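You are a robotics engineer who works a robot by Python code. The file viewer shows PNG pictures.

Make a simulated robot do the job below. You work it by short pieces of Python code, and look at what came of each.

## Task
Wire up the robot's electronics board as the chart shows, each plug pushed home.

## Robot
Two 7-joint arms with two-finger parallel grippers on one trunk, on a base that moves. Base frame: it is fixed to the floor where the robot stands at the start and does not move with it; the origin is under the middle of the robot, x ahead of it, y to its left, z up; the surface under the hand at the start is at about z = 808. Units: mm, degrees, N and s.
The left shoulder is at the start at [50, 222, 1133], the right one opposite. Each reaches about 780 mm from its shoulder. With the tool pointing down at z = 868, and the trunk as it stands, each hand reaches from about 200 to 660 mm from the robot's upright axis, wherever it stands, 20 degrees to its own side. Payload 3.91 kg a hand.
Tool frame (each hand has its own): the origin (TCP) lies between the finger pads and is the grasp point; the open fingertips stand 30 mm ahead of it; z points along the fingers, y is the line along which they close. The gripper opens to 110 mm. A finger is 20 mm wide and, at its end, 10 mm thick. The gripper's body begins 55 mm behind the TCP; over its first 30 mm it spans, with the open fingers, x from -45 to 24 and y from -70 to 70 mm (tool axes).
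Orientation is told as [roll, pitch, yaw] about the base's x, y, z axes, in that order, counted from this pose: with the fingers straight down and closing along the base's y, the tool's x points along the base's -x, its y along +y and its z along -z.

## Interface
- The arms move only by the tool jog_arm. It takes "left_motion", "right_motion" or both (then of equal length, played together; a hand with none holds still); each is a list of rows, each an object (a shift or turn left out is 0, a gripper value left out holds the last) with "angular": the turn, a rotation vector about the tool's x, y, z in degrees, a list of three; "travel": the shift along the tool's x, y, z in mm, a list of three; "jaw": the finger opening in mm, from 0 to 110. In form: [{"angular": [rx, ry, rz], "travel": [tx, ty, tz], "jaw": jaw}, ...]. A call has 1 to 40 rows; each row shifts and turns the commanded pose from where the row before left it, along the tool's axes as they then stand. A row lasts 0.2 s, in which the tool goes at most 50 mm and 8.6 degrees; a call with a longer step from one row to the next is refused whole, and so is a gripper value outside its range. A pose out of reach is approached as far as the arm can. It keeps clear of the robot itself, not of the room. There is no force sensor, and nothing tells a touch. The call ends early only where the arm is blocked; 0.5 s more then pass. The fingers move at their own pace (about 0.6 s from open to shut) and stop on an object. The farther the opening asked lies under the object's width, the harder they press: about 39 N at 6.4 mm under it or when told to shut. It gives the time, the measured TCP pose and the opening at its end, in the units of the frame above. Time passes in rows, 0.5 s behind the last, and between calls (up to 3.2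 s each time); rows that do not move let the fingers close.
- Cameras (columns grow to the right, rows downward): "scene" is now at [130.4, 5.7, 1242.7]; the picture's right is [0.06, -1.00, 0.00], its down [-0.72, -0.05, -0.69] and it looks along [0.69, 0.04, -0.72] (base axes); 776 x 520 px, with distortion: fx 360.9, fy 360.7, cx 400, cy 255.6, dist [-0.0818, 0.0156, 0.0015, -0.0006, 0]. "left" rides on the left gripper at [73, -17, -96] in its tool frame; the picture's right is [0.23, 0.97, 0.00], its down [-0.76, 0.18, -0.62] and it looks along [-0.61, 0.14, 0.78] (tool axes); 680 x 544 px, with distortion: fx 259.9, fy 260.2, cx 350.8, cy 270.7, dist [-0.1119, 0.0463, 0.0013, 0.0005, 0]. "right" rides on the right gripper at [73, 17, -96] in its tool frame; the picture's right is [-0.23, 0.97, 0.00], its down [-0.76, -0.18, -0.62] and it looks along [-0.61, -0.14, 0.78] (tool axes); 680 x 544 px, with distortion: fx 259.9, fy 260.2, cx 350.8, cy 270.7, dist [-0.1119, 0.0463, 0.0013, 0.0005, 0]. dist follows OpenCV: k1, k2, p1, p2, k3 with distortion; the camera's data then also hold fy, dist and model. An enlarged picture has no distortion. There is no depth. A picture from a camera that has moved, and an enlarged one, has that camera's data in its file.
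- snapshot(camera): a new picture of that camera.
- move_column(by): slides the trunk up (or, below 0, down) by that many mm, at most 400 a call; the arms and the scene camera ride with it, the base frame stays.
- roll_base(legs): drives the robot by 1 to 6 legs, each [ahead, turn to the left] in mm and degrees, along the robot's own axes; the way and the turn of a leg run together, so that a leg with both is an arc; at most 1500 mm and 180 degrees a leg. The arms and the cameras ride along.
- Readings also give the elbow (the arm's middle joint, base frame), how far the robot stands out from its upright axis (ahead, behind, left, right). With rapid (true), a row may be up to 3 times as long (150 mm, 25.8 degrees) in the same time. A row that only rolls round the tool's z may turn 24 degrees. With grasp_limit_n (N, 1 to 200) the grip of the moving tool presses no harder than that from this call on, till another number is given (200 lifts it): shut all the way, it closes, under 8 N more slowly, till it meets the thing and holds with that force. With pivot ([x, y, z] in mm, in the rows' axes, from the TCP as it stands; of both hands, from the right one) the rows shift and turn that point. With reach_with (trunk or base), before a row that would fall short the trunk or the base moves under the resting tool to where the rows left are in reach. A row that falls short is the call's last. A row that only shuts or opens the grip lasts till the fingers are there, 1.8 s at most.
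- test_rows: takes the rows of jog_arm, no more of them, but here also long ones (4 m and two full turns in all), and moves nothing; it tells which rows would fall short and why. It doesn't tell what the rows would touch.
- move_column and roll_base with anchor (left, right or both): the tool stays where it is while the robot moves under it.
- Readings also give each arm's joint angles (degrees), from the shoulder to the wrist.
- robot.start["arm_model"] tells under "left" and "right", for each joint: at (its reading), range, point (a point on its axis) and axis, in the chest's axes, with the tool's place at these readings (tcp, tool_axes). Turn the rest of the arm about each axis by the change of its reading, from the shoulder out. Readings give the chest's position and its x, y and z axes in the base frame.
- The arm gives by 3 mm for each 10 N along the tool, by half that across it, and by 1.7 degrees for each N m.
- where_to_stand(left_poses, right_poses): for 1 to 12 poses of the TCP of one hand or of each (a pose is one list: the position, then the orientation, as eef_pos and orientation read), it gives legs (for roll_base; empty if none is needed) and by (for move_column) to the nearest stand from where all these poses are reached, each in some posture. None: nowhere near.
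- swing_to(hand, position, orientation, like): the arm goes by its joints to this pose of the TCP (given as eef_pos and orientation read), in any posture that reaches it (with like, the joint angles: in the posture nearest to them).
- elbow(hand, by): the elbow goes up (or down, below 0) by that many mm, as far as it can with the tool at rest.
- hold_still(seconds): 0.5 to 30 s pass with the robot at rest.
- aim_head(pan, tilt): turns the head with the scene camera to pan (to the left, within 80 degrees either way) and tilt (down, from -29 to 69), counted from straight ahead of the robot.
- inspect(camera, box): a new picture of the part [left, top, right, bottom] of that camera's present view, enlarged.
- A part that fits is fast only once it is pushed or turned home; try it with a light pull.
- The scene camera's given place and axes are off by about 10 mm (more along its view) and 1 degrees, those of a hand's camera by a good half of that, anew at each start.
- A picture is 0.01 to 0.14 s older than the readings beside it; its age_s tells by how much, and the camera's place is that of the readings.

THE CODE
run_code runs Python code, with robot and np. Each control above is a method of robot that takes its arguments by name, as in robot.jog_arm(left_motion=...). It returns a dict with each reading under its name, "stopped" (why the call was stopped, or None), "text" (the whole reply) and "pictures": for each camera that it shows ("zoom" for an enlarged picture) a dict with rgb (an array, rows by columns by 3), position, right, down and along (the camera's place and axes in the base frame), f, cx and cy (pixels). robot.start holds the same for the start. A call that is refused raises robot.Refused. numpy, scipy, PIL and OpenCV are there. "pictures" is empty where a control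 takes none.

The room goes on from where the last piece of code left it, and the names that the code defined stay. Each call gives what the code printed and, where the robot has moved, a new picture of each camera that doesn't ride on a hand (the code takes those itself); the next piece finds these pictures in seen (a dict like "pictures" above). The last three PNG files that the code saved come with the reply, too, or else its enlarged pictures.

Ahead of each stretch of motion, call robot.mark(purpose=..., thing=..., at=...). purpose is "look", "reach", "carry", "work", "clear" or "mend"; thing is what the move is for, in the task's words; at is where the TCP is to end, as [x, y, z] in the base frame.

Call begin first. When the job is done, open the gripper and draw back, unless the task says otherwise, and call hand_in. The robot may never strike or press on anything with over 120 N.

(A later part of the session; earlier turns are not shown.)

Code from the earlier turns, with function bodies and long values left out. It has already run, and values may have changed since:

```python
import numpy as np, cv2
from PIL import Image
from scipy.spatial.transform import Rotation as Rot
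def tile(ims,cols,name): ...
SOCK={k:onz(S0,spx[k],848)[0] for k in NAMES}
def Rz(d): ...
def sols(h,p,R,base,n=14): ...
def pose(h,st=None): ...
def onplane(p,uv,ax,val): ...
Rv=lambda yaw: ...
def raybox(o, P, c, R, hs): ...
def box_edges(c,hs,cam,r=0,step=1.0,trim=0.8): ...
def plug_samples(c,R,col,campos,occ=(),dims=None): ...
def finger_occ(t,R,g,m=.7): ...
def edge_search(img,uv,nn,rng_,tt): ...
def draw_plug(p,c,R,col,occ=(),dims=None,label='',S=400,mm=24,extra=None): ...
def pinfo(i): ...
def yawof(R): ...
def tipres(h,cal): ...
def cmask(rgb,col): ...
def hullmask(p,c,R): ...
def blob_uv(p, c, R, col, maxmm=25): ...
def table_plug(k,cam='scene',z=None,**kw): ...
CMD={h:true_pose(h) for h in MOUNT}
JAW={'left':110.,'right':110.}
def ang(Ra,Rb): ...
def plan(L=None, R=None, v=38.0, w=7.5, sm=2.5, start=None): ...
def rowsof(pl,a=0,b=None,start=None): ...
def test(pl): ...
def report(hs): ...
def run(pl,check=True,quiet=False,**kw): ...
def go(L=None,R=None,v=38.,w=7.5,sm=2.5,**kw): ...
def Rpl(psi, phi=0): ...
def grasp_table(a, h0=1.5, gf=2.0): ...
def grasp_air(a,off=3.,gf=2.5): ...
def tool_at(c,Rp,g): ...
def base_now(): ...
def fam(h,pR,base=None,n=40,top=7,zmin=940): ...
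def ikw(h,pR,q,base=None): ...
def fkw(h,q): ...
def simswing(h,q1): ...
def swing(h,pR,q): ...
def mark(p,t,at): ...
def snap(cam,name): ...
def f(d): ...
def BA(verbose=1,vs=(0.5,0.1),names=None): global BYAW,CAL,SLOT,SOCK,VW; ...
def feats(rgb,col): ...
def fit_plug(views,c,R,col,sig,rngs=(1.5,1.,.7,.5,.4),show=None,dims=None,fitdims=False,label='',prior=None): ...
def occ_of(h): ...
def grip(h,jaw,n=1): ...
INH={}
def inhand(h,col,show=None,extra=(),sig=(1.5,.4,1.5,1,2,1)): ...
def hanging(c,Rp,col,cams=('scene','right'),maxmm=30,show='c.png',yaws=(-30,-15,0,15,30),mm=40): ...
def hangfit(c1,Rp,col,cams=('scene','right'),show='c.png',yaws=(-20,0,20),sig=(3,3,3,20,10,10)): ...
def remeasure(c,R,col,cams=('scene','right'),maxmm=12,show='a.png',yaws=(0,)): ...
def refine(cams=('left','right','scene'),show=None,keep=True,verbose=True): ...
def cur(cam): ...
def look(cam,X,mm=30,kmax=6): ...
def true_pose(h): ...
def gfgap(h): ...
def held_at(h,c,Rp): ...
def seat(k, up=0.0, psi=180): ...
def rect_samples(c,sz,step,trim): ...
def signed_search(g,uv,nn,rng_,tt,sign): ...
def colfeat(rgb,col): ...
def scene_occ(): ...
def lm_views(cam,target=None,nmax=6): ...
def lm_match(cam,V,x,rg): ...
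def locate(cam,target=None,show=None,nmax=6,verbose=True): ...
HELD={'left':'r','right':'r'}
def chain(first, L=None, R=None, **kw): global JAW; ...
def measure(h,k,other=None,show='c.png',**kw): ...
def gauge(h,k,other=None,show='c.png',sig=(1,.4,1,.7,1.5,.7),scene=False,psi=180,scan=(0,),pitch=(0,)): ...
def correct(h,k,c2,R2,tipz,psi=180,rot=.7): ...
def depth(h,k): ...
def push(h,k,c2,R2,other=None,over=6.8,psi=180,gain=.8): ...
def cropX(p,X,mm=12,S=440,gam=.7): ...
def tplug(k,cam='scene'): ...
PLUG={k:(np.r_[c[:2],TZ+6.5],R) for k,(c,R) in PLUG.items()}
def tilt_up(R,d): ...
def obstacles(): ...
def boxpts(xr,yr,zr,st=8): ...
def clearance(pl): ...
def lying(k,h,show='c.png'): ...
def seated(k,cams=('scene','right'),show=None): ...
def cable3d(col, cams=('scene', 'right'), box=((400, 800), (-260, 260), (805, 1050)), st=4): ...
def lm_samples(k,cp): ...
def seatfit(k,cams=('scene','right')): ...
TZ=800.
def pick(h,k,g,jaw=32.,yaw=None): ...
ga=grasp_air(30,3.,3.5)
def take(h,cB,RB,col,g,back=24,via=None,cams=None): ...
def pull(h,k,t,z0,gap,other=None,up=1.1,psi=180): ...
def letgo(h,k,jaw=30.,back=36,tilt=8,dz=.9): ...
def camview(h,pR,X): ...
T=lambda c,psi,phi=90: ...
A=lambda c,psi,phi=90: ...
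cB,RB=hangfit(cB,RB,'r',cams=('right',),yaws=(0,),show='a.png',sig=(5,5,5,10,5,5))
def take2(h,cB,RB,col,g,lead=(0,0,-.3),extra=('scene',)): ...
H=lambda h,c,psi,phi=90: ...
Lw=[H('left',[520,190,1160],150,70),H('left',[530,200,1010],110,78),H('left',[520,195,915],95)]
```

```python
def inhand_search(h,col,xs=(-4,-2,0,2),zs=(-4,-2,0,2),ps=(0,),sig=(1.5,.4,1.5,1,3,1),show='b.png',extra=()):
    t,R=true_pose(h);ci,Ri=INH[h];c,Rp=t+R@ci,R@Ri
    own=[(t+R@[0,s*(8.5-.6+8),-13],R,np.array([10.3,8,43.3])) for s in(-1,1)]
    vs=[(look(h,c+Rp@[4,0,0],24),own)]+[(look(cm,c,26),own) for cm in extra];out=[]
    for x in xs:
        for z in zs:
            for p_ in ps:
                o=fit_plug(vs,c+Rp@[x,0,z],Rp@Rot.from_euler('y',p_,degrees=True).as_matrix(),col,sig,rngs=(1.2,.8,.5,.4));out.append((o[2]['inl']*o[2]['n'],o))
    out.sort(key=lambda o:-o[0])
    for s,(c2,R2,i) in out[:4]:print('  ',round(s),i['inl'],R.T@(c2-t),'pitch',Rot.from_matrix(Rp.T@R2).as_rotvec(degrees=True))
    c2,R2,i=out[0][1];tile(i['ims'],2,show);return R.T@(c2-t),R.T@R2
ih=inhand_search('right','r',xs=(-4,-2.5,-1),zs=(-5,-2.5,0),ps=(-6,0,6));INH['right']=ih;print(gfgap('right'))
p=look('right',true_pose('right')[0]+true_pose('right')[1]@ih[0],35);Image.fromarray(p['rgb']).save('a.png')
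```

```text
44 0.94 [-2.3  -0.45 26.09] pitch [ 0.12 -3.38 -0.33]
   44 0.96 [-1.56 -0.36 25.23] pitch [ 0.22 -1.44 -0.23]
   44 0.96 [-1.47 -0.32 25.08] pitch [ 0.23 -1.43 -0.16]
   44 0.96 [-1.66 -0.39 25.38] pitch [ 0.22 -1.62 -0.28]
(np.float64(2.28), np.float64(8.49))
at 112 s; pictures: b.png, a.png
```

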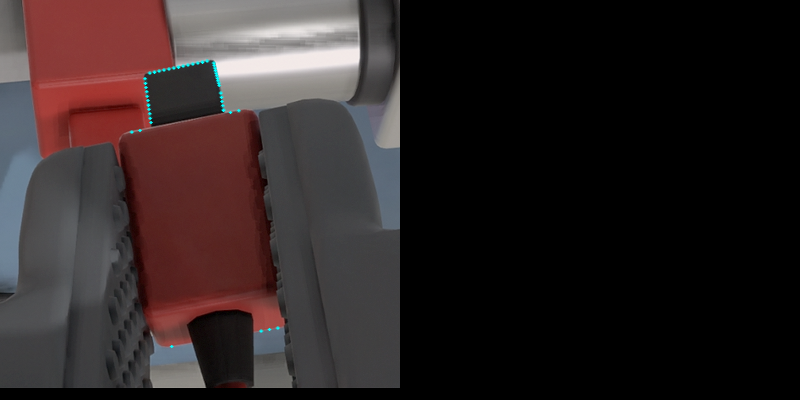

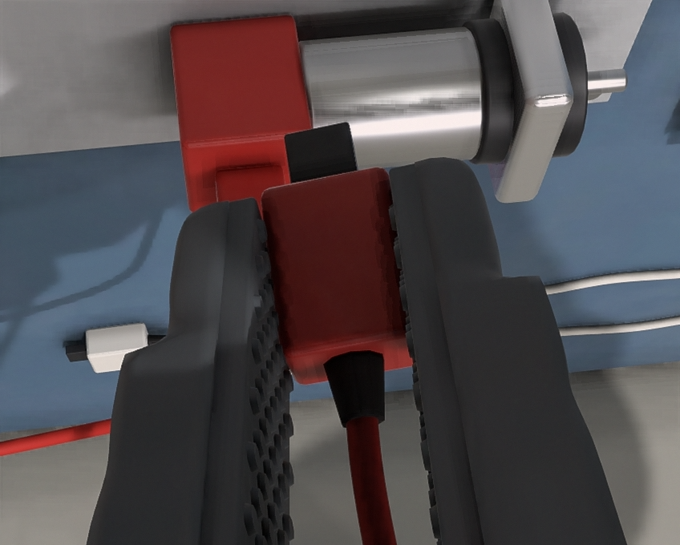

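```python
INH['right']=(np.array([-1.6,-.35,25.3]),INH['right'][1]@Rot.from_euler('y',1.8,degrees=True).as_matrix())
Lw=[H('left',[520,215,1160],145,68),H('left',[490,250,1010],100,72),H('left',[415,248,915],68),H('left',[410,245,905],68)]
print(camview('left',Lw[-1],SOCK['M2']+[0,0,5]))
Rw=[H('right',[512,70,935],186),H('right',[520,10,925],180),held_at('right',*seat('M2',30)),held_at('right',*seat('M2',13))]
pl=plan(Lw,Rw,v=[36,38,36,12],sm=2.5);clearance(pl);print(test(pl))
print(test(plan(Lw+[H('left',[388,165,900],15),held_at('left',*seat('FL',25,0)),held_at('left',*seat('FL',-7,0))])))
```

```text
('uv', array([485., 281.]), 'blocked', False, 'elev 17 az -75 dist 393', 'cam', array([446., 368., 961.]))
 clear left 20 {'finger': (48.8, 20, [422, 252, 898]), 'body': (122.7, 20, [487, 281, 958]), 'cam': (135.5, 20, [464, 369, 936])}
 clear right 20 {'finger': (16.6, 20, [533, -13, 855]), 'body': (65.2, 20, [504, -43, 929]), 'cam': (65.9, 20, [401, -2, 906])}
every row is in reach
left hand would fall short: row 24, 25, 26, 27, 28, 29 (row 24: the arm would meet the other arm; short by 12.0 mm and 7.0 degrees; the last pose is in reach with the trunk moved by -300.0 mm; with reach_with the robot looks for a place from which the rows are in reach)
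at 112 s; pictures: scene
```

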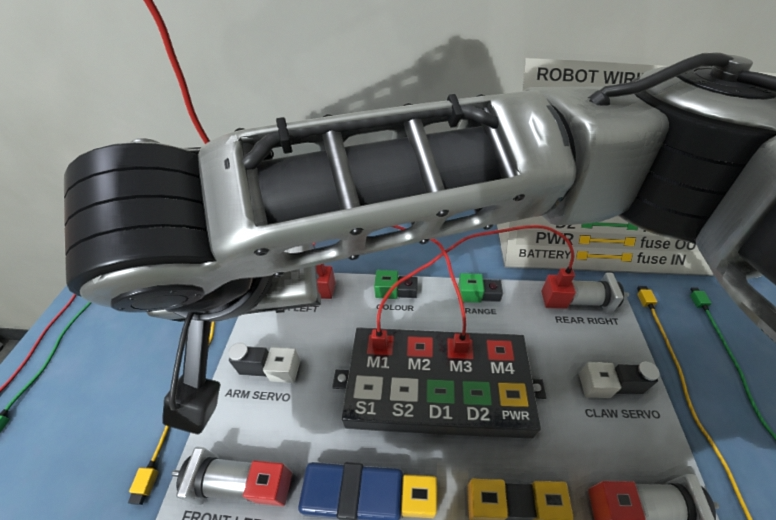

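```python
Lw=[H('left',[520,215,1160],145,68),H('left',[490,250,1010],100,72),H('left',[402,252,915],66),H('left',[397,250,905],66)]
pl=plan(Lw,Rw,v=[36,38,36,12],sm=2.5)
mark('carry','red plug to M2',Rw[-1][0]);run(pl)
c2,R2,ih=measure('right','M2','left',scan=(-3,-1.5,0,1.5,3),sig=(1.5,.7,1.5,1.,3,1.));snap('left','a.png');snap('right','b.png');
```

```text
rows 20 t 116.0 chest z 1131.4
 left: cmd [405.67 268.17 927.41] err [ 0.84 -1.74  1.98] rot [0.04 0.16 0.02] eef-err [ 0.33 -0.67  2.59] gap 15.9 q [  93   97 -104  133  118  -78  -84] elb [ 214  519 1125]
 right: cmd [526.63   5.84 884.7 ] err [-0.67  0.64  0.52] rot [0.17 0.1  0.03] eef-err [-1.23 -0.84 -1.1 ] gap 16.0 q [  85   12 -104  123   50  -92  114] elb [ 521 -265 1100]
 M2: tip-socket [-0.75  0.26  3.86] tilt [ 0.01  1.71 -0.  ] gap under body 12.75 | moved in hand [ 0.03  0.01 -0.27] sd [0.06 0.15 0.14 0.5  0.44 0.45] inl 0.87 n 101
  in hand [-1.82 -0.36 25.46] err [-0.32  0.21 -0.17]
at 116 s; pictures: scene, c.png, a.png, b.png
```

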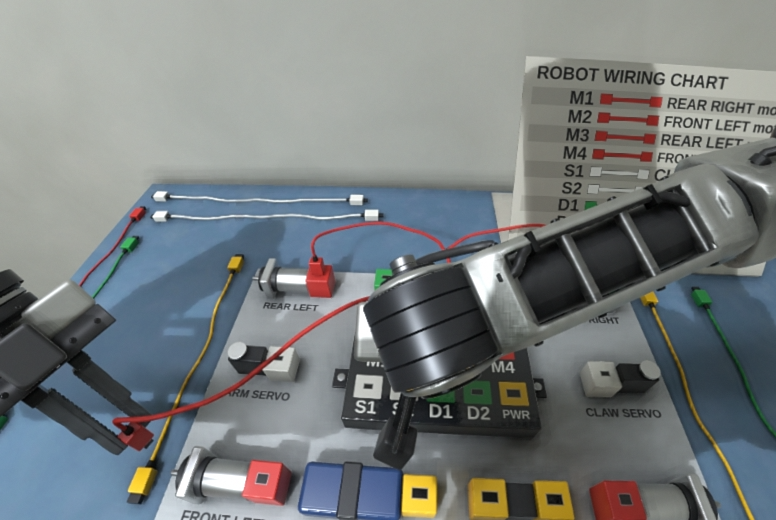

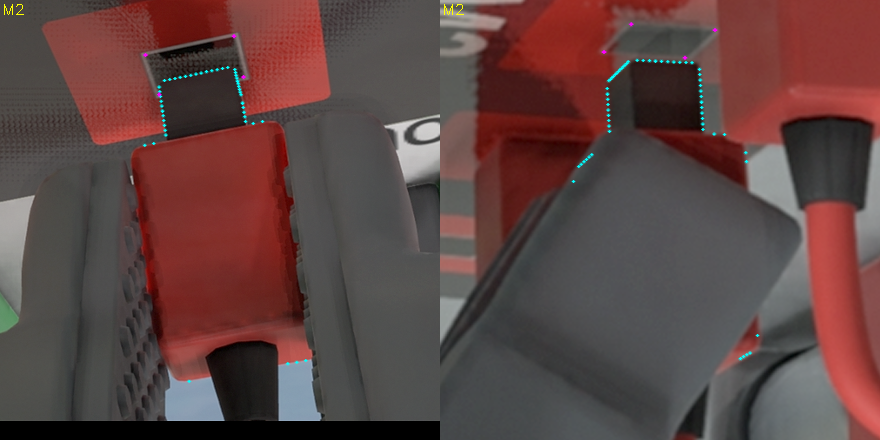

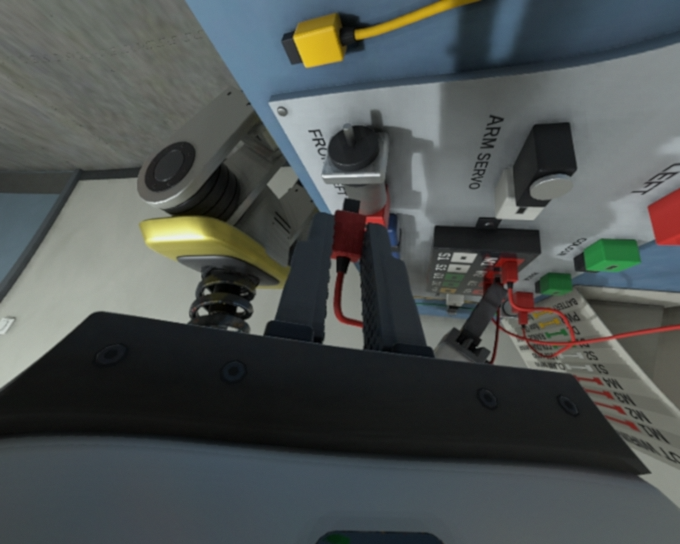

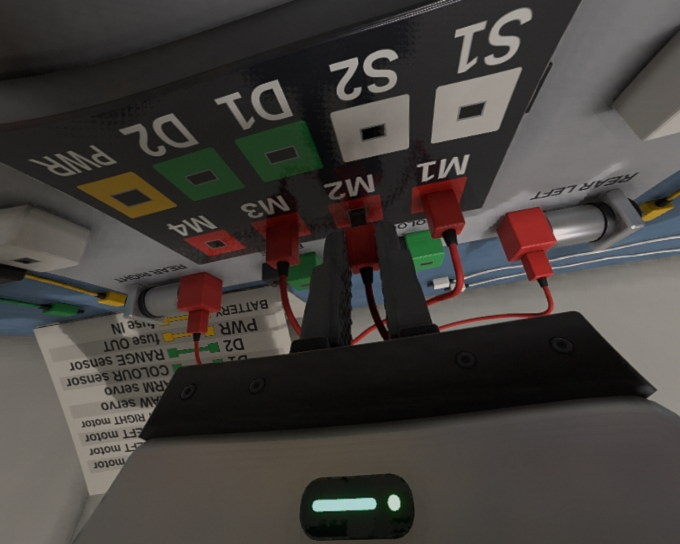

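```python
def push(h,k,c2,R2,other=None,over=6.8,psi=180,gain=.9,rot=.6):
    tip=c2+R2[:,0]*20.9-SOCK[k];t,R=correct(h,k,c2,R2,0.,psi,rot);t=t+(1-gain)*np.r_[tip[:2],0];z0=t[2];J=JAW[h];fw=-Rz(psi)[:,0]
    assert np.linalg.norm(tip[:2])<2.2 and tip[2]<8,tip
    tl=np.degrees(np.arccos(-R[2,2]));kx=.10 if tl<36 else .16
    run({h:[(np.r_[t[:2],z],R,J) for z in([z0+tip[2]*.6] if tip[2]>2.5 else [])+[z0+min(tip[2]-.5,.9),z0-1.5,z0-4,z0-6.5]]},check=False,quiet=True)
    d,gap=depth(h,k);print('  entered',d)
    if d[2]>-2.0:print('NOT ENTERED');measure(h,k,other,psi=psi);raise RuntimeError('not entered')
    zz=np.linspace(6.5,9.6+over,5)[1:]
    run({h:[(np.r_[t[:2],z0-z]+fw*kx*max(0,z-8),R,J) for z in zz]},check=False,quiet=True)
    d,gap=depth(h,k);print('  pressed: tip',d,'gap %.2f'%gap,'err',true_pose(h)[0]-CMD[h][0]);return t,z0,gap
def plug_in(h,k,c2,R2,ih,other,name,psi=180,**kw):
    INH[h]=ih;print('  gf',gfgap(h));mark('work',name,CMD[h][0]-[0,0,13]);pr=push(h,k,c2,R2,other,psi=psi,**kw)
    if pr[2]<.45:print('  moved by pull %.2f'%pull(h,k,*pr,other,psi=psi))
    else:print('NOT FLUSH');measure(h,k,other,psi=psi)
    return pr
pr_=plug_in('right','M2',c2,R2,ih,'left','red plug into M2')
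```

```text
gf (np.float64(2.03), np.float64(7.81))
  entered [ 0.15  0.01 -3.75]
  pressed: tip [ 0.16 -0.01 -9.26] gap -0.36 err [-1.39  0.11  6.8 ]
  pulled: tip [ 0.08 -0.05 -9.17] gap -0.27 (was -0.36)
 M2: tip-socket [-0.86  0.   -9.03] tilt [ 0.16  2.3  -0.08] gap under body -0.14 | moved in hand [-0.13 -0.01  0.38] sd [0.14 0.38 0.22 0.65 1.04 0.51] inl 0.81 n 26
  in hand [-1.56 -0.34 25.15] err [-0.09  0.09 -1.16]
  moved by pull 0.09
at 120 s; pictures: scene, c.png
```

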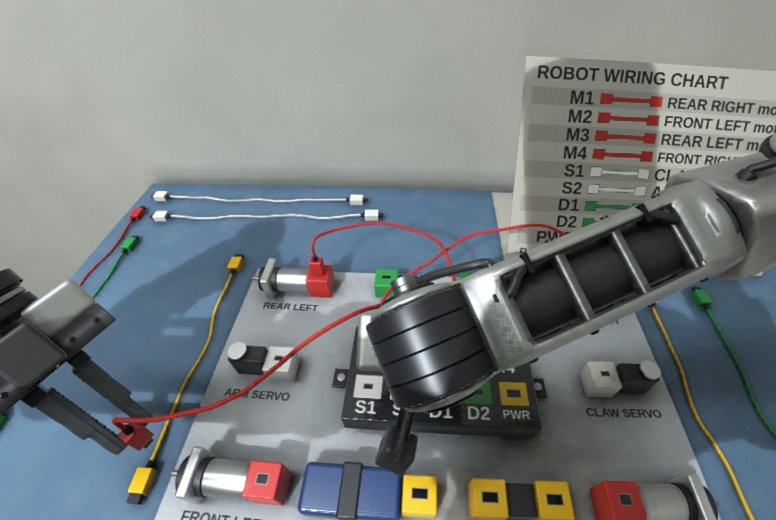

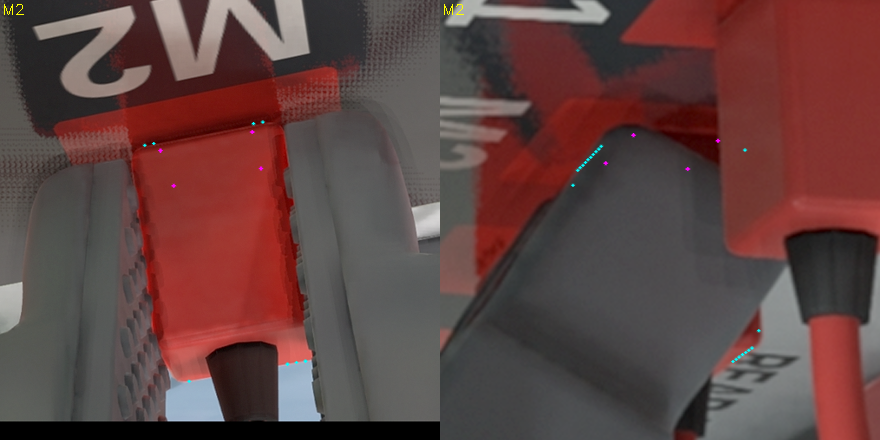

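```python
op,bk=letgo('right','M2',jaw=28.)
vw=tool_at([440,-70,905],Rpl(295,90),ga)+(70.,);print(camview('right',vw,SOCK['FL']+[0,0,5]))
Lw=[None,H('left',[390,200,905],35),held_at('left',*seat('FL',32,0)),held_at('left',*seat('FL',12.5,0))]
pl=chain({'right':op},Lw,[bk,tool_at([480,-35,925],Rpl(225,75),ga)+(45.,),vw],v=[25,30,30,12],sm=2.5);clearance(pl)
mark('carry','red plug to the front left motor',Lw[-1][0]);run(pl)
c2,R2,ih=measure('left','FL','right',scan=(-4,-2,0,2),sig=(1.5,.7,1.5,1.,3,1.),psi=0);snap('right','a.png');snap('left','b.png');
```

```text
('uv', array([352., 285.]), 'blocked', False, 'elev 19 az 106 dist 371', 'cam', array([ 483., -189.,  971.]))
 clear right 24 {'finger': (3.5, 1, [534, -18, 842]), 'body': (54.0, 2, [510, -43, 920]), 'cam': (50.5, 1, [400, -2, 891])}
 clear left 24 {'finger': (17.7, 24, [396, 136, 864]), 'body': (81.1, 24, [447, 205, 926]), 'cam': (60.5, 24, [518, 159, 904])}
rows 24 t 126.0 chest z 1130.1
 right: cmd [443.95 -78.46 927.48] err [-1.17  0.94  0.05] rot [-0.24  0.03 -0.16] eef-err [-1.25 -1.14 -0.78] gap 69.6 q [ 83  52 -92 135 100 -63 -37] elb [ 425 -447 1104]
 left: cmd [405.55 148.83 893.32] err [ 0.63 -0.46  0.13] rot [ 0.23 -0.03  0.  ] eef-err [ 0.45 -0.63 -0.62] gap 15.9 q [  92   44 -110  125  115  -83 -105] elb [ 457  414 1130]
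 FL: tip-socket [ 1.14 -0.05  2.06] tilt [ 0.87 -2.05  1.61] gap under body 10.95 | moved in hand [1.76 0.19 0.96] sd [0.05 0.07 0.13 0.51 0.45 0.22] inl 0.8 n 130
  in hand [-1.77 -0.17 30.8 ] err [-0.55 -0.69  0.2 ]
at 126 s; pictures: scene, c.png, a.png, b.png
```

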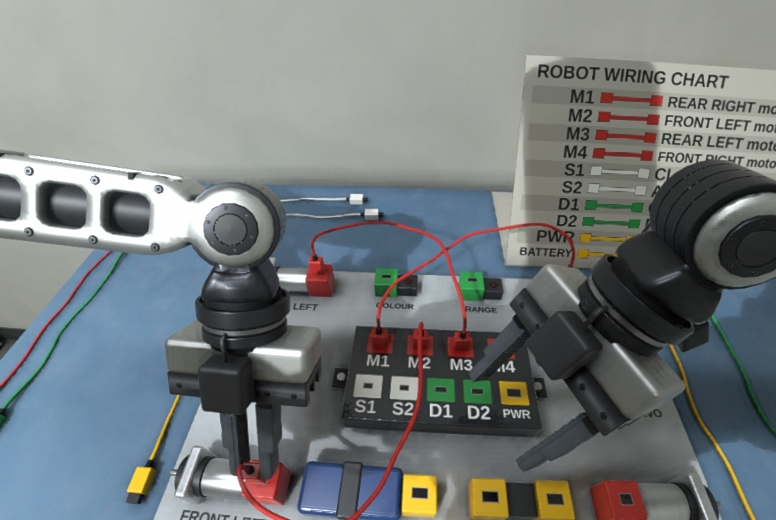

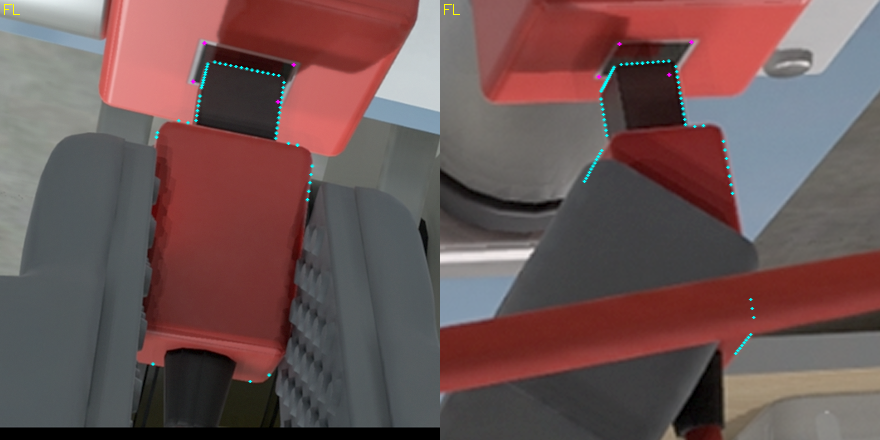

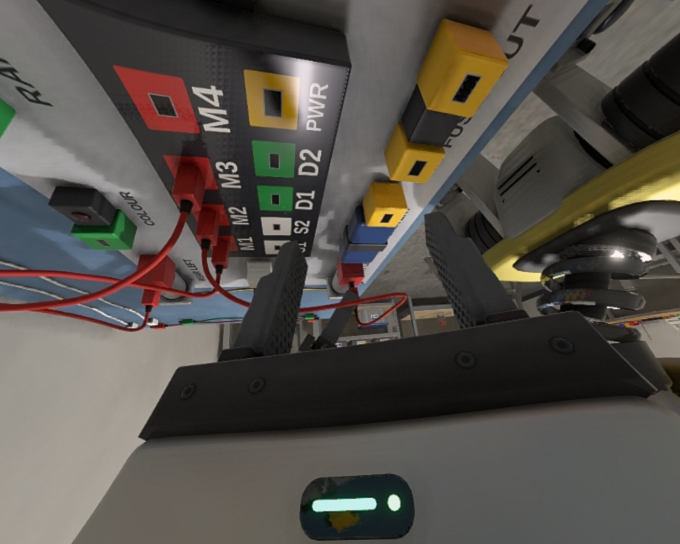

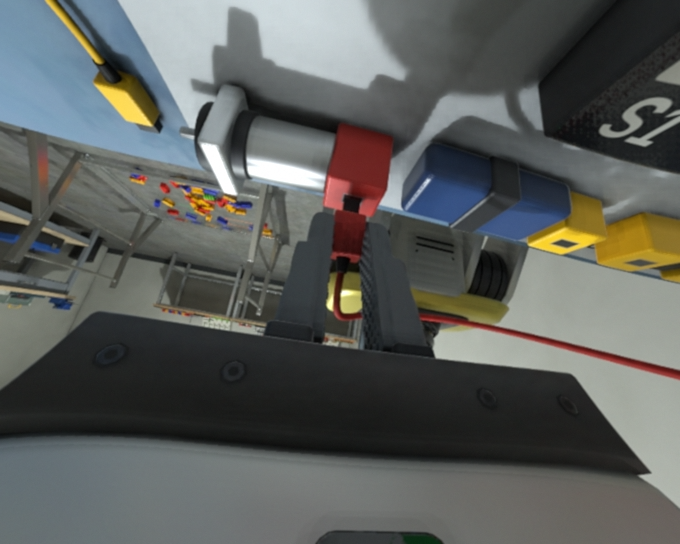

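```python
pr_=plug_in('left','FL',c2,R2,ih,'right','red plug into the front left motor',psi=0)
```

```text
gf (np.float64(5.52), np.float64(9.85))
  entered [-0.01 -0.2  -3.8 ]
  pressed: tip [-0.01 -0.15 -9.22] gap -0.32 err [ 1.42 -0.51  7.07]
  pulled: tip [ 0.16 -0.12 -9.02] gap -0.13 (was -0.32)
 FL: tip-socket [ 0.44 -0.17 -8.73] tilt [ 0.16 -1.51  0.99] gap under body 0.16 | moved in hand [-0.27 -0.08  0.08] sd [0.08 0.1  0.11 0.65 0.62 0.48] inl 0.7 n 30
  in hand [-1.87 -0.1  30.53] err [-0.57 -0.48 -0.65]
  moved by pull 0.19
at 129 s; pictures: scene, c.png
```

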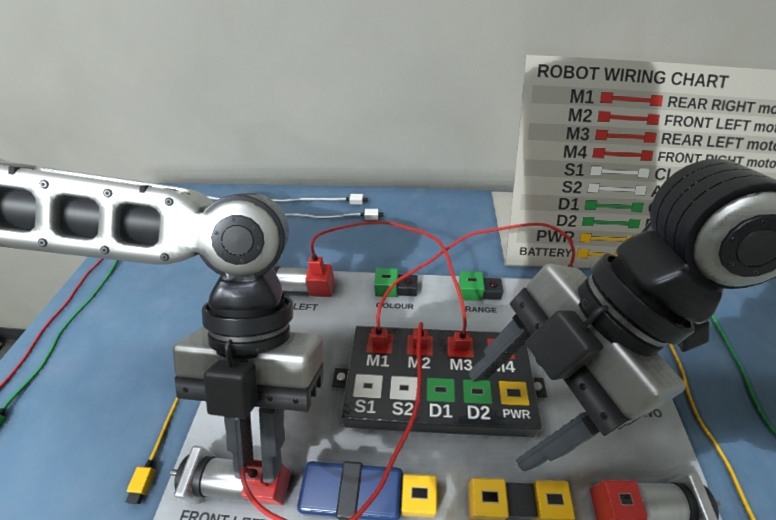

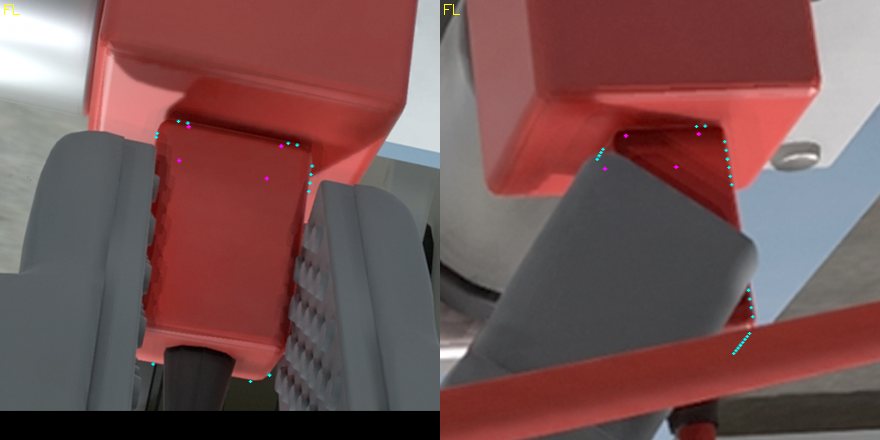

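```python
d0,g0=depth('left','FL');t,R=CMD['left'];run({'left':[(t+[0,0,.3],R,5.),(t+[0,0,.55],R,5.)]},check=False,quiet=True)
d1,g1=depth('left','FL');print(g0,g1);o=measure('left','FL','right',psi=0)
```

```text
-0.11015767163144119 -0.12455492069898355
 FL: tip-socket [ 0.46 -0.17 -8.72] tilt [ 0.13 -1.59  0.99] gap under body 0.17 | moved in hand [-0.28 -0.09  0.08] sd [0.08 0.1  0.11 0.64 0.62 0.47] inl 0.68 n 30
  in hand [-1.87 -0.09 30.52] err [-0.59 -0.45 -1.2 ]
at 130 s; pictures: scene, c.png
```

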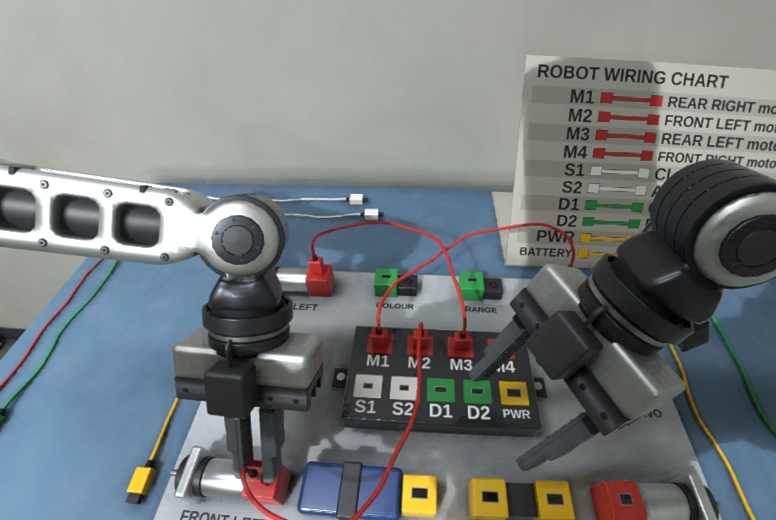

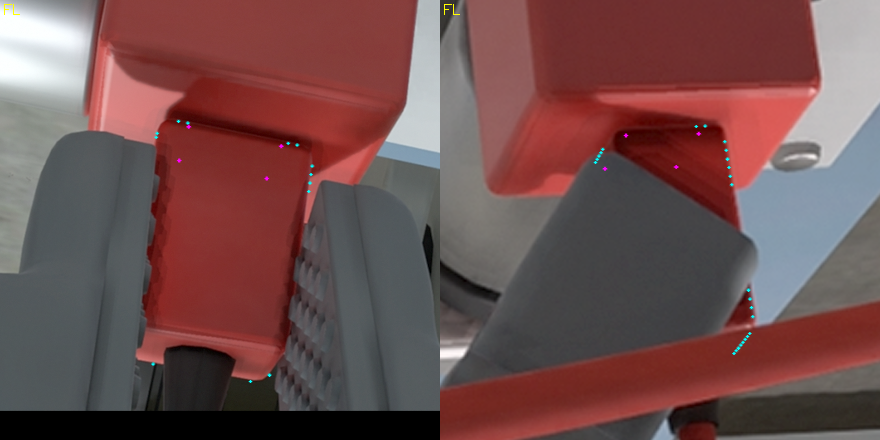

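```python
pull.__defaults__=(None,1.45,180)
g=grasp_table(35,1.2,2.0)
PLUG['rA1']=(np.array([798.5,547.5,TZ+6.5]),Rz(0.2));tplug('rA1');pg,Rg=tool_at(*PLUG['rA1'],g)
op,bk=letgo('left','FL',dz=1.3)
Lw=[bk,(np.array([520,300,985.]),Rpl(0,58)@g[1],32),(pg+[-50,-30,95],Rpl(0,12)@g[1],32),(pg+[0,0,22],Rg,32)]
pl=chain({'left':op},Lw,None,v=[25,42,42,25],sm=2.5);clearance(pl);print(test(pl))
T=lambda c,psi,phi=90:tool_at(c,Rpl(psi,phi),g)
rest=[(pg,Rg),T([790,547,840],0,0),T([640,547,1020],0,5),T([500,545,1190],0,10),T([500,450,1290],0,10),T([505,170,1295],0,10)]
print(test(chain({'left':op},Lw+rest,None)))
print(test(plan(None,[tool_at([480,40,985],Rpl(330,90),ga),tool_at([480,165,965],Rpl(360,90),ga),tool_at([455,170,950],Rpl(360,90),ga)])))
```

```text
rA1 scene [797.25 548.35 806.5 ] -2.7 0.29
 clear left 22 {'finger': (6.2, 1, [381, 135, 864]), 'body': (46.6, 22, [671, 532, 847]), 'cam': (47.0, 2, [517, 165, 891])}
left hand would fall short: row 18, 19, 20, 21 (row 18: joint 7 at its end (1 is at the shoulder); short by 29.0 mm and 4.0 degrees; another posture of the arm reaches the last pose; with reach_with the robot looks for a place from which the rows are in reach)
left hand would fall short: row 9, 10, 11, 12, 13, 14, 15, 16, 17, 18 (row 9: joint 7 at its end (1 is at the shoulder); short by 21.0 mm and 3.0 degrees; another posture of the arm reaches the last pose; with reach_with the robot looks for a place from which the rows are in reach)
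right hand would fall short: row 7, 8, 9, 10, 11, 12 (row 7: the arm would meet the other arm; short by 12.0 mm and 3.0 degrees; the last pose is in reach with the trunk moved by -150.0 mm; with reach_with the robot looks for a place from which the rows are in reach)
at 130 s; pictures: scene, 3980_zoom.png
```

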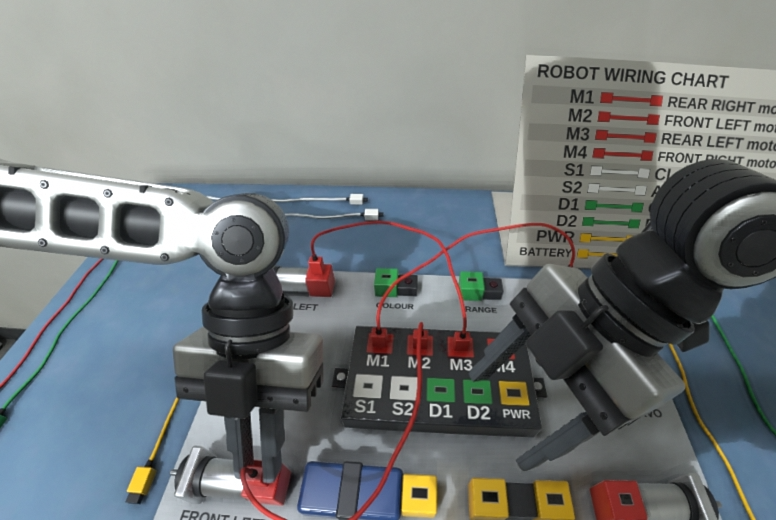

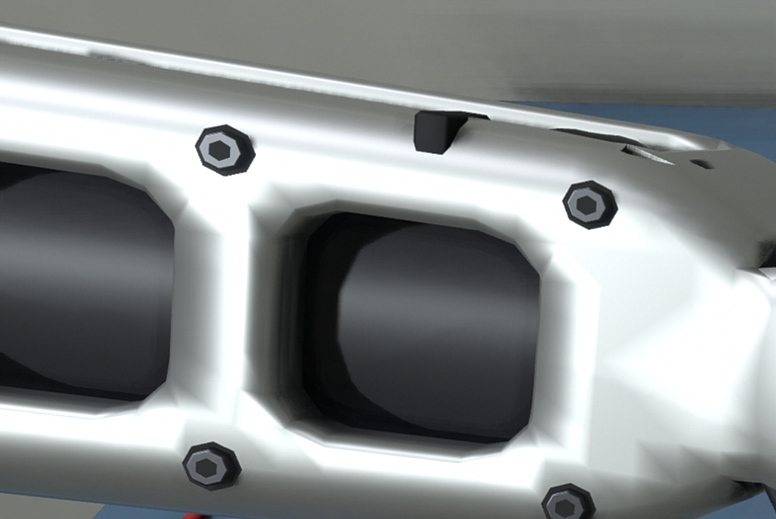

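```python
PLUG['rA1']=(np.array([798.5,547.5,TZ+6.5]),Rz(0.2))
def fam1(h,pR,base=None,n=60,zmin=940,br=-1,k=5):
    o=[s for s in sols(h,pR[0],pR[1],base or base_now(),n) if s[2][2]>zmin and s[1][2]<30 and s[1][5]*br>0];o.sort(key=lambda s:s[2][2])
    for i in (np.unique(np.linspace(0,len(o)-1,k).astype(int)) if o else []):s=o[i];print('   ',h[0],'m%.0f'%s[0],s[1].round().astype(int),'elb',s[2].round().astype(int))
for ps,a in((0,35),(10,35),(0,42),(15,35)):
    gg=grasp_table(a,1.2,2.);print(ps,a);fam1('left',tool_at(PLUG['rA1'][0],Rz(ps),gg))
print('gL1');fam1('left',tool_at([718,513,806.5],Rz(0),g))
print('up');fam1('left',T([505,170,1295],0,10));print('mid');fam1('left',T([500,545,1190],0,10))
```

```text
0 35
    l m24 [ 40  56 -40  52  93 -26 148] elb [ 175  462 1003]
    l m27 [ 48  60 -59  52 108 -20 145] elb [ 179  471 1027]
    l m4 [  81   59 -124   52 -160  -12   87] elb [ 213  470 1093]
    l m14 [  85   58 -133   52 -143  -13   75] elb [ 220  465 1102]
    l m3 [  89   55 -144   52 -126  -16   65] elb [ 230  459 1111]
10 35
    l m3 [ 28  43  -6  59  49 -37 169] elb [172 422 945]
    l m3 [  41   59  -49   59   62  -21 -169] elb [ 171  469 1013]
    l m24 [  82   60 -123   59   12   -3  -80] elb [ 210  472 1097]
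    l m11 [  89   57 -136   59  -45   -5  -15] elb [ 222  465 1112]
    l m3 [  92   55 -144   59  -58   -7    2] elb [ 230  460 1120]
0 42
    l m35 [ 39  30  23  49  37 -58 137] elb [225 377 944]
    l m25 [ 37  41  -1  49  56 -50 147] elb [200 416 961]
    l m20 [ 59  60 -74  49 107 -26 152] elb [ 195  469 1048]
    l m26 [ 70  60 -97  49 126 -20 146] elb [ 205  471 1072]
15 35
    l m3 [  30   48  -20   62   42  -32 -169] elb [167 440 964]
    l m32 [  50   61  -66   62   45  -20 -140] elb [ 178  474 1033]
    l m51 [  67   62  -96   62   38  -14 -118] elb [ 193  477 1068]
    l m20 [  85   59 -127   62   11  -10  -74] elb [ 216  469 1104]
    l m3 [  93   55 -144   62  -15  -10  -37] elb [ 232  458 1123]
gL1
    l m3 [  3  55  -1  82  64 -33 169] elb [ 78 467 961]
    l m12 [  32   77  -58   82   64   -9 -160] elb [ 103  508 1065]
    l m17 [  39   78  -67   82   60   -8 -155] elb [ 107  509 1072]
    l m34 [  77   78 -113   82  -14   -4  -72] elb [ 127  509 1104]
    l m22 [  87   77 -125   82  -42   -5  -41] elb [ 134  508 1113]
up
    l m3 [ 140   45  -67  115  105 -112 -106] elb [ 188  418 1307]
    l m3 [ 140   45  -67  115  105 -112 -106] elb [ 188  418 1307]
    l m4 [ 141   45  -68  115  106 -111 -106] elb [ 185  419 1309]
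    l m5 [ 142   45  -70  115  106 -110 -107] elb [ 180  421 1311]
    l m3 [ 167   47  -99  115  115  -94 -113] elb [ 103  426 1341]
mid
    l m4 [ 60 125 -36 100 123 -69 168] elb [ -83  471 1226]
    l m4 [ 59 126 -36 100 123 -69 168] elb [ -84  470 1228]
    l m7 [ 43 140 -40 100 146 -55 153] elb [ -89  422 1303]
    l m3 [ 39 144 -42 100 153 -53 148] elb [ -84  408 1321]
    l m3 [ 39 144 -42 100 153 -53 148] elb [ -84  408 1321]
at 130 s; pictures: none, as the robot has not moved
```

```python
for ps in(7,10,13):
    pg,Rg=tool_at(PLUG['rA1'][0],Rz(ps),g)
    Lw=[bk,(np.array([520,300,985.]),Rpl(12,58)@g[1],32),(pg+[-50,-30,95],Rpl(ps+8,12)@g[1],32),(pg+[0,0,22],Rg,32)]
    print(ps,test(chain({'left':op},Lw+[(pg,Rg)],None)))
    rest=[(pg,Rg),T([790,548,840],ps+3,0),T([700,556,1000],35,10),T([590,552,1160],45,15),T([560,430,1280],35,5),T([510,175,1285],10,0)]
    print('   ',test(chain({'left':op},Lw+rest,None,v=45,w=8.4)))
```

```text
7 every row is in reach
    every row is in reach
10 every row is in reach
    every row is in reach
13 every row is in reach
    every row is in reach
at 130 s; pictures: scene
```

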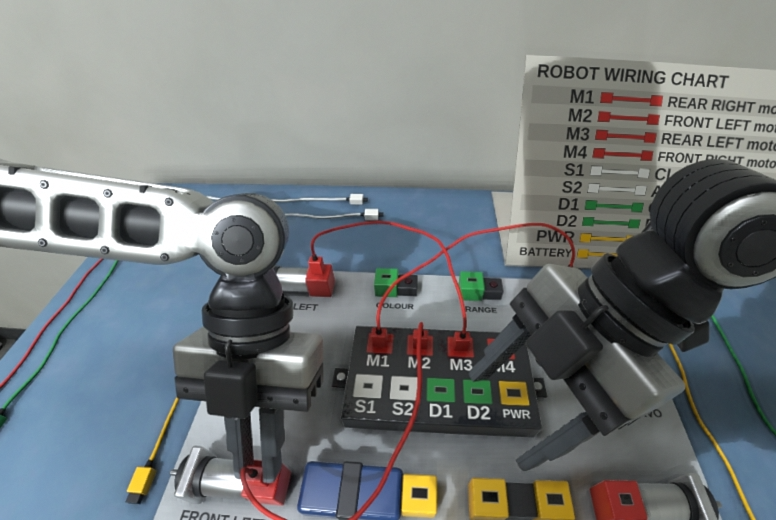

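```python
ps=7;pg,Rg=tool_at(PLUG['rA1'][0],Rz(ps),g)
Lw=[bk,(np.array([520,300,985.]),Rpl(12,58)@g[1],32),(pg+[-50,-30,95],Rpl(ps+8,12)@g[1],32),(pg+[0,0,22],Rg,32)]
pl=chain({'left':op},Lw,None,v=[25,42,42,25],sm=2.5);clearance(pl)
mark('reach','red lead for M4 - front right motor',pg);run(pl);snap('left','a.png');c,Rp=lying('rA1','left')
```

```text
clear left 22 {'finger': (6.2, 1, [381, 135, 864]), 'body': (46.6, 22, [671, 554, 847]), 'cam': (47.0, 2, [517, 165, 891])}
rows 22 t 134.5 chest z 1132.3
 left: cmd [778.34 545.02 848.6 ] err [-0.38 -1.88 -1.82] rot [-0.04 -0.2   0.47] eef-err [ 0.76 -1.02 -1.3 ] gap 31.7 q [  83   63 -120   60   88   -3 -161] elb [ 381  476 1105]
  rA1 [798.32 545.21 806.5 ] shift [-0.18 -2.29  0.  ] yaw -0.1 inl 0.94
at 134 s; pictures: scene, a.png, c.png
```

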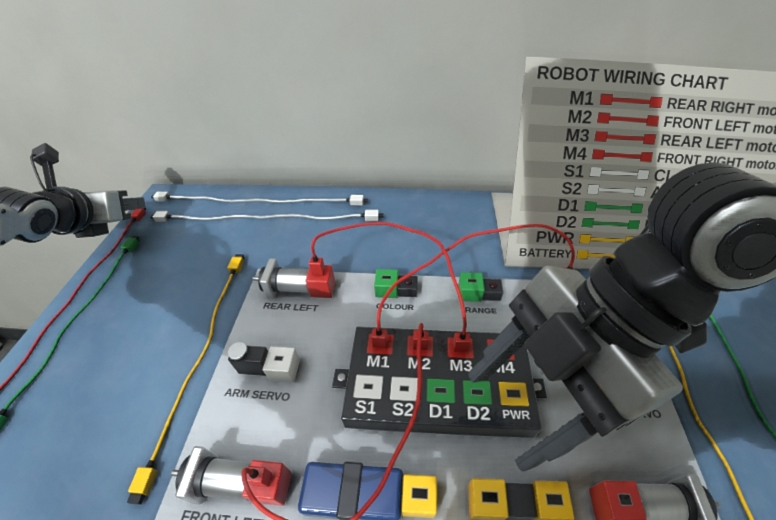

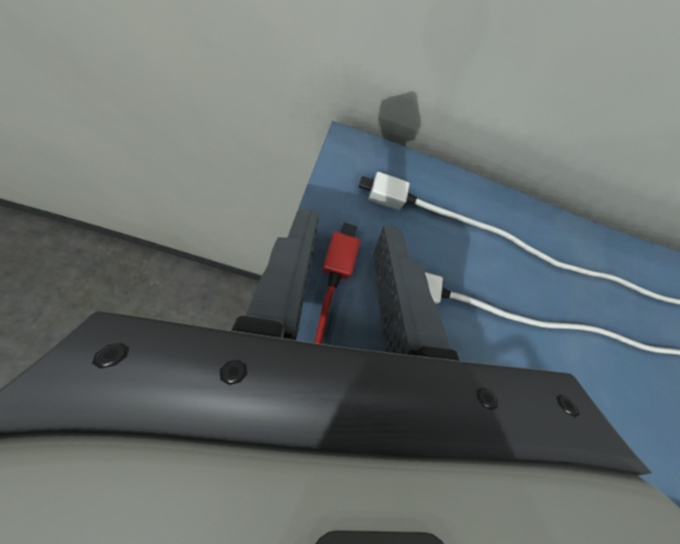

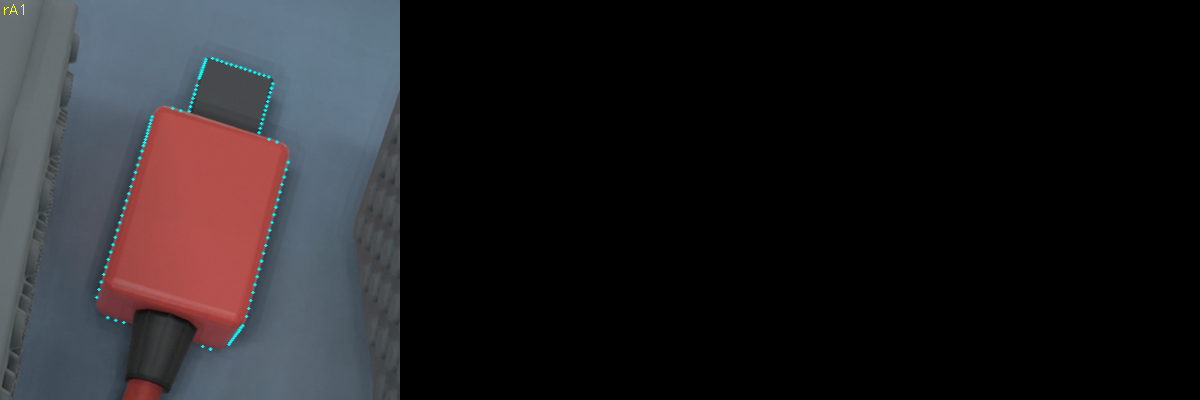

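```python
pick('left','rA1',g,jaw=29.,yaw=7)
L=[H('left',[792,548,840],11,0),H('left',[700,556,1000],35,10),H('left',[590,552,1160],45,15),H('left',[560,430,1280],35,5),H('left',[510,175,1285],10,0)]
pl=plan(L,v=[18,38,35,32,30],sm=4);clearance(pl);print(test(pl))
print(test(plan(None,[tool_at([480,40,985],Rpl(330,90),ga),tool_at([485,170,965],Rpl(370,90),ga),tool_at([455,165,940],Rpl(370,90),ga)])))
```

```text
rA1 [798.32 545.21 806.5 ] shift [-0.18 -2.29  0.  ] yaw -0.1 inl 0.94
 clear left 7 {'finger': (2.1, 7, [795, 565, 802]), 'body': (24.1, 7, [671, 554, 824]), 'cam': (121.1, 4, [719, 569, 921])}
rows 7 t 136.8 chest z 1133.6
 left: cmd [778.54 544.61 826.1 ] err [-0.91 -2.38 -0.5 ] rot [-0.01 -0.38  0.49] eef-err [-1.44 -1.21  0.9 ] gap 15.9 q [  84   59 -129   58   91    3 -157] elb [ 393  467 1103]
  in hand [-2.87 -0.24 30.4 ] planned [-4.81  0.   28.17] 0.61
  gf (np.float64(4.84), np.float64(10.7))
 clear left 31 {'finger': (4.4, 1, [799, 529, 804]), 'body': (26.5, 1, [676, 509, 827]), 'cam': (123.5, 1, [719, 569, 924])}
every row is in reach
every row is in reach
at 137 s; pictures: scene, b.png, c.png
```

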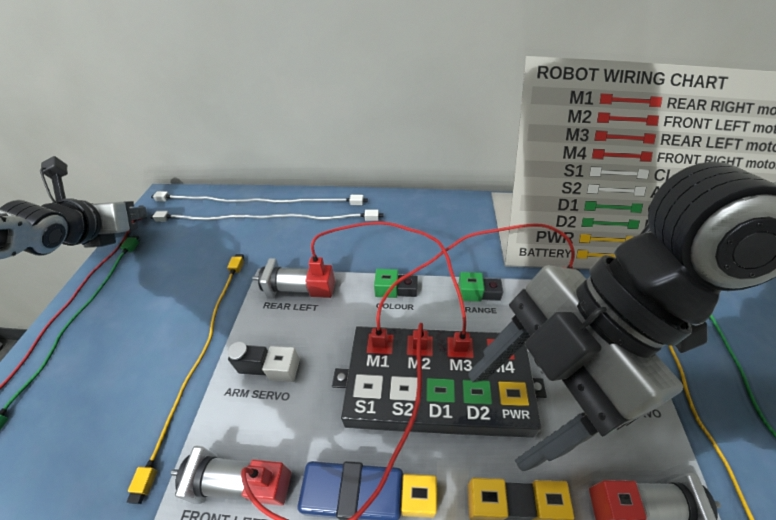

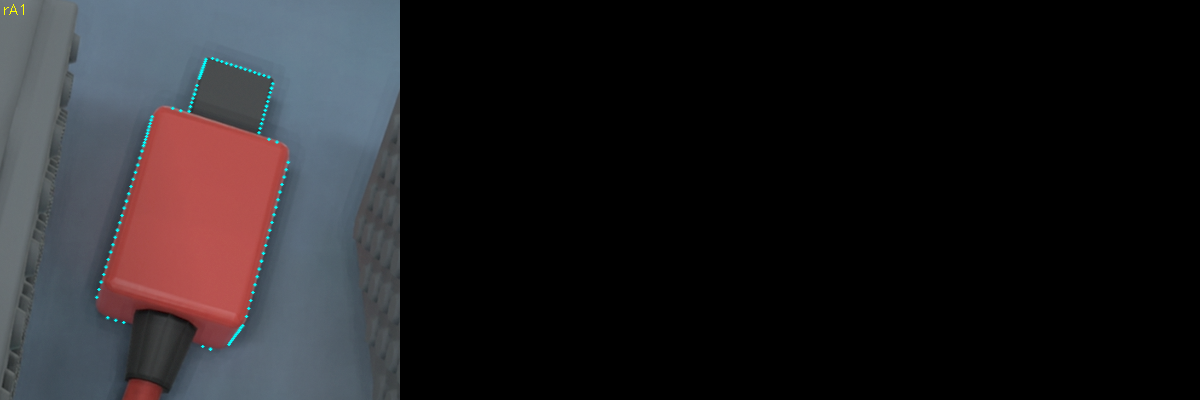

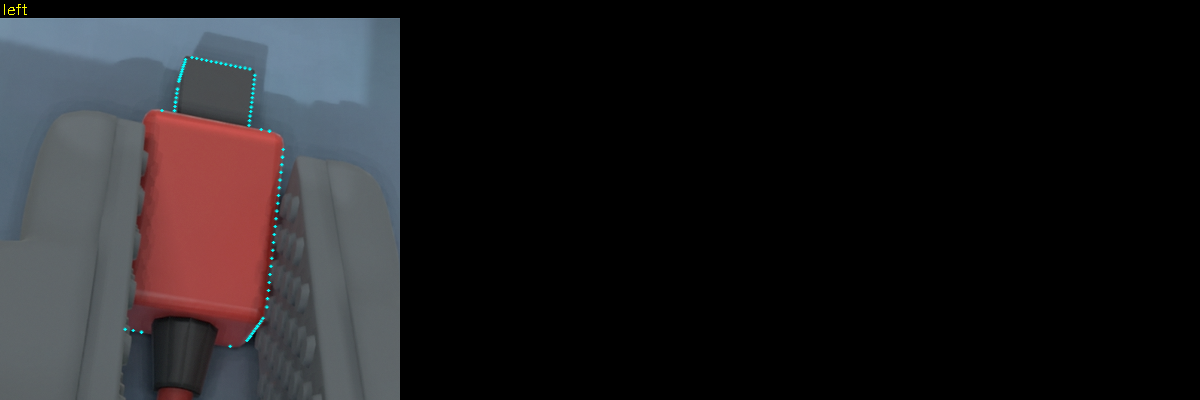

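```python
mark('carry','red lead for M4 - front right motor',L[-1][0]);run(pl);snap('right','a.png');
```

```text
rows 31 t 143.6 chest z 1133.8
 left: cmd [ 487.29  171.04 1305.02] err [ 1.24 -5.75 -2.94] rot [-0.14 -0.04  0.29] eef-err [ 1.31 -4.14 -2.52] gap 15.8 q [ 150   45  -79  124  100 -108  -94] elb [ 340  413 1328]
at 144 s; pictures: scene, a.png
```

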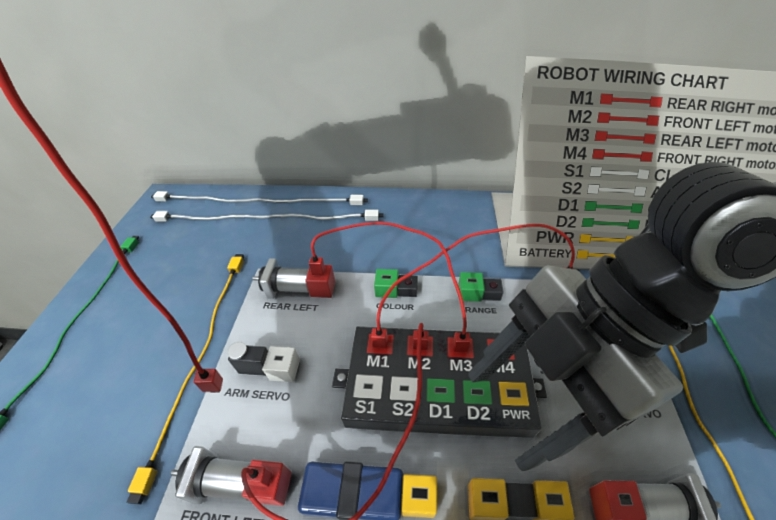

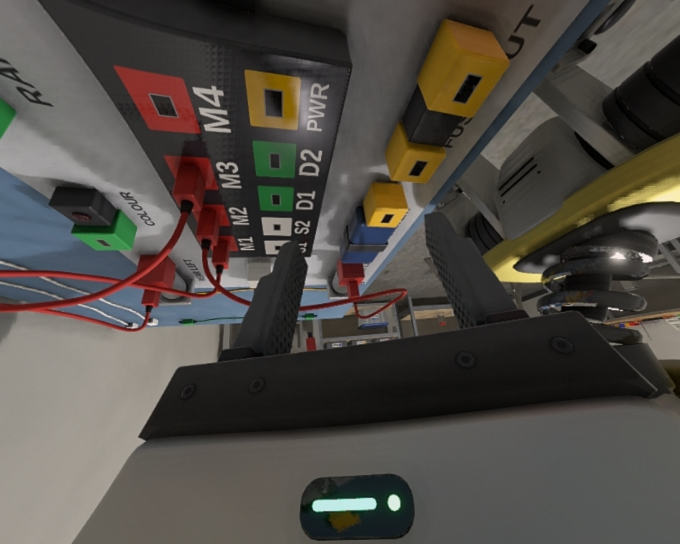

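```python
locate('scene',verbose=False);locate('right',verbose=False);ps_=snap('scene','a.png');snap('right','b.png')
cB,RB=remeasure(np.array([462,168,935.]),Rpl(10,90),'r',maxmm=30,show='c.png',yaws=(-15,0,15))
```

```text
blob [443.99 167.81 924.68] [0.29 0.29] [0.83, 0.79]
 plug [443.76 167.37 925.41] nose [ 0.04  0.06 -1.  ] top-face yaw 8.9 inl 0.78 sd [0.08 0.06 0.04 0.32 0.17 0.34]
at 147 s; pictures: a.png, b.png, c.png
```

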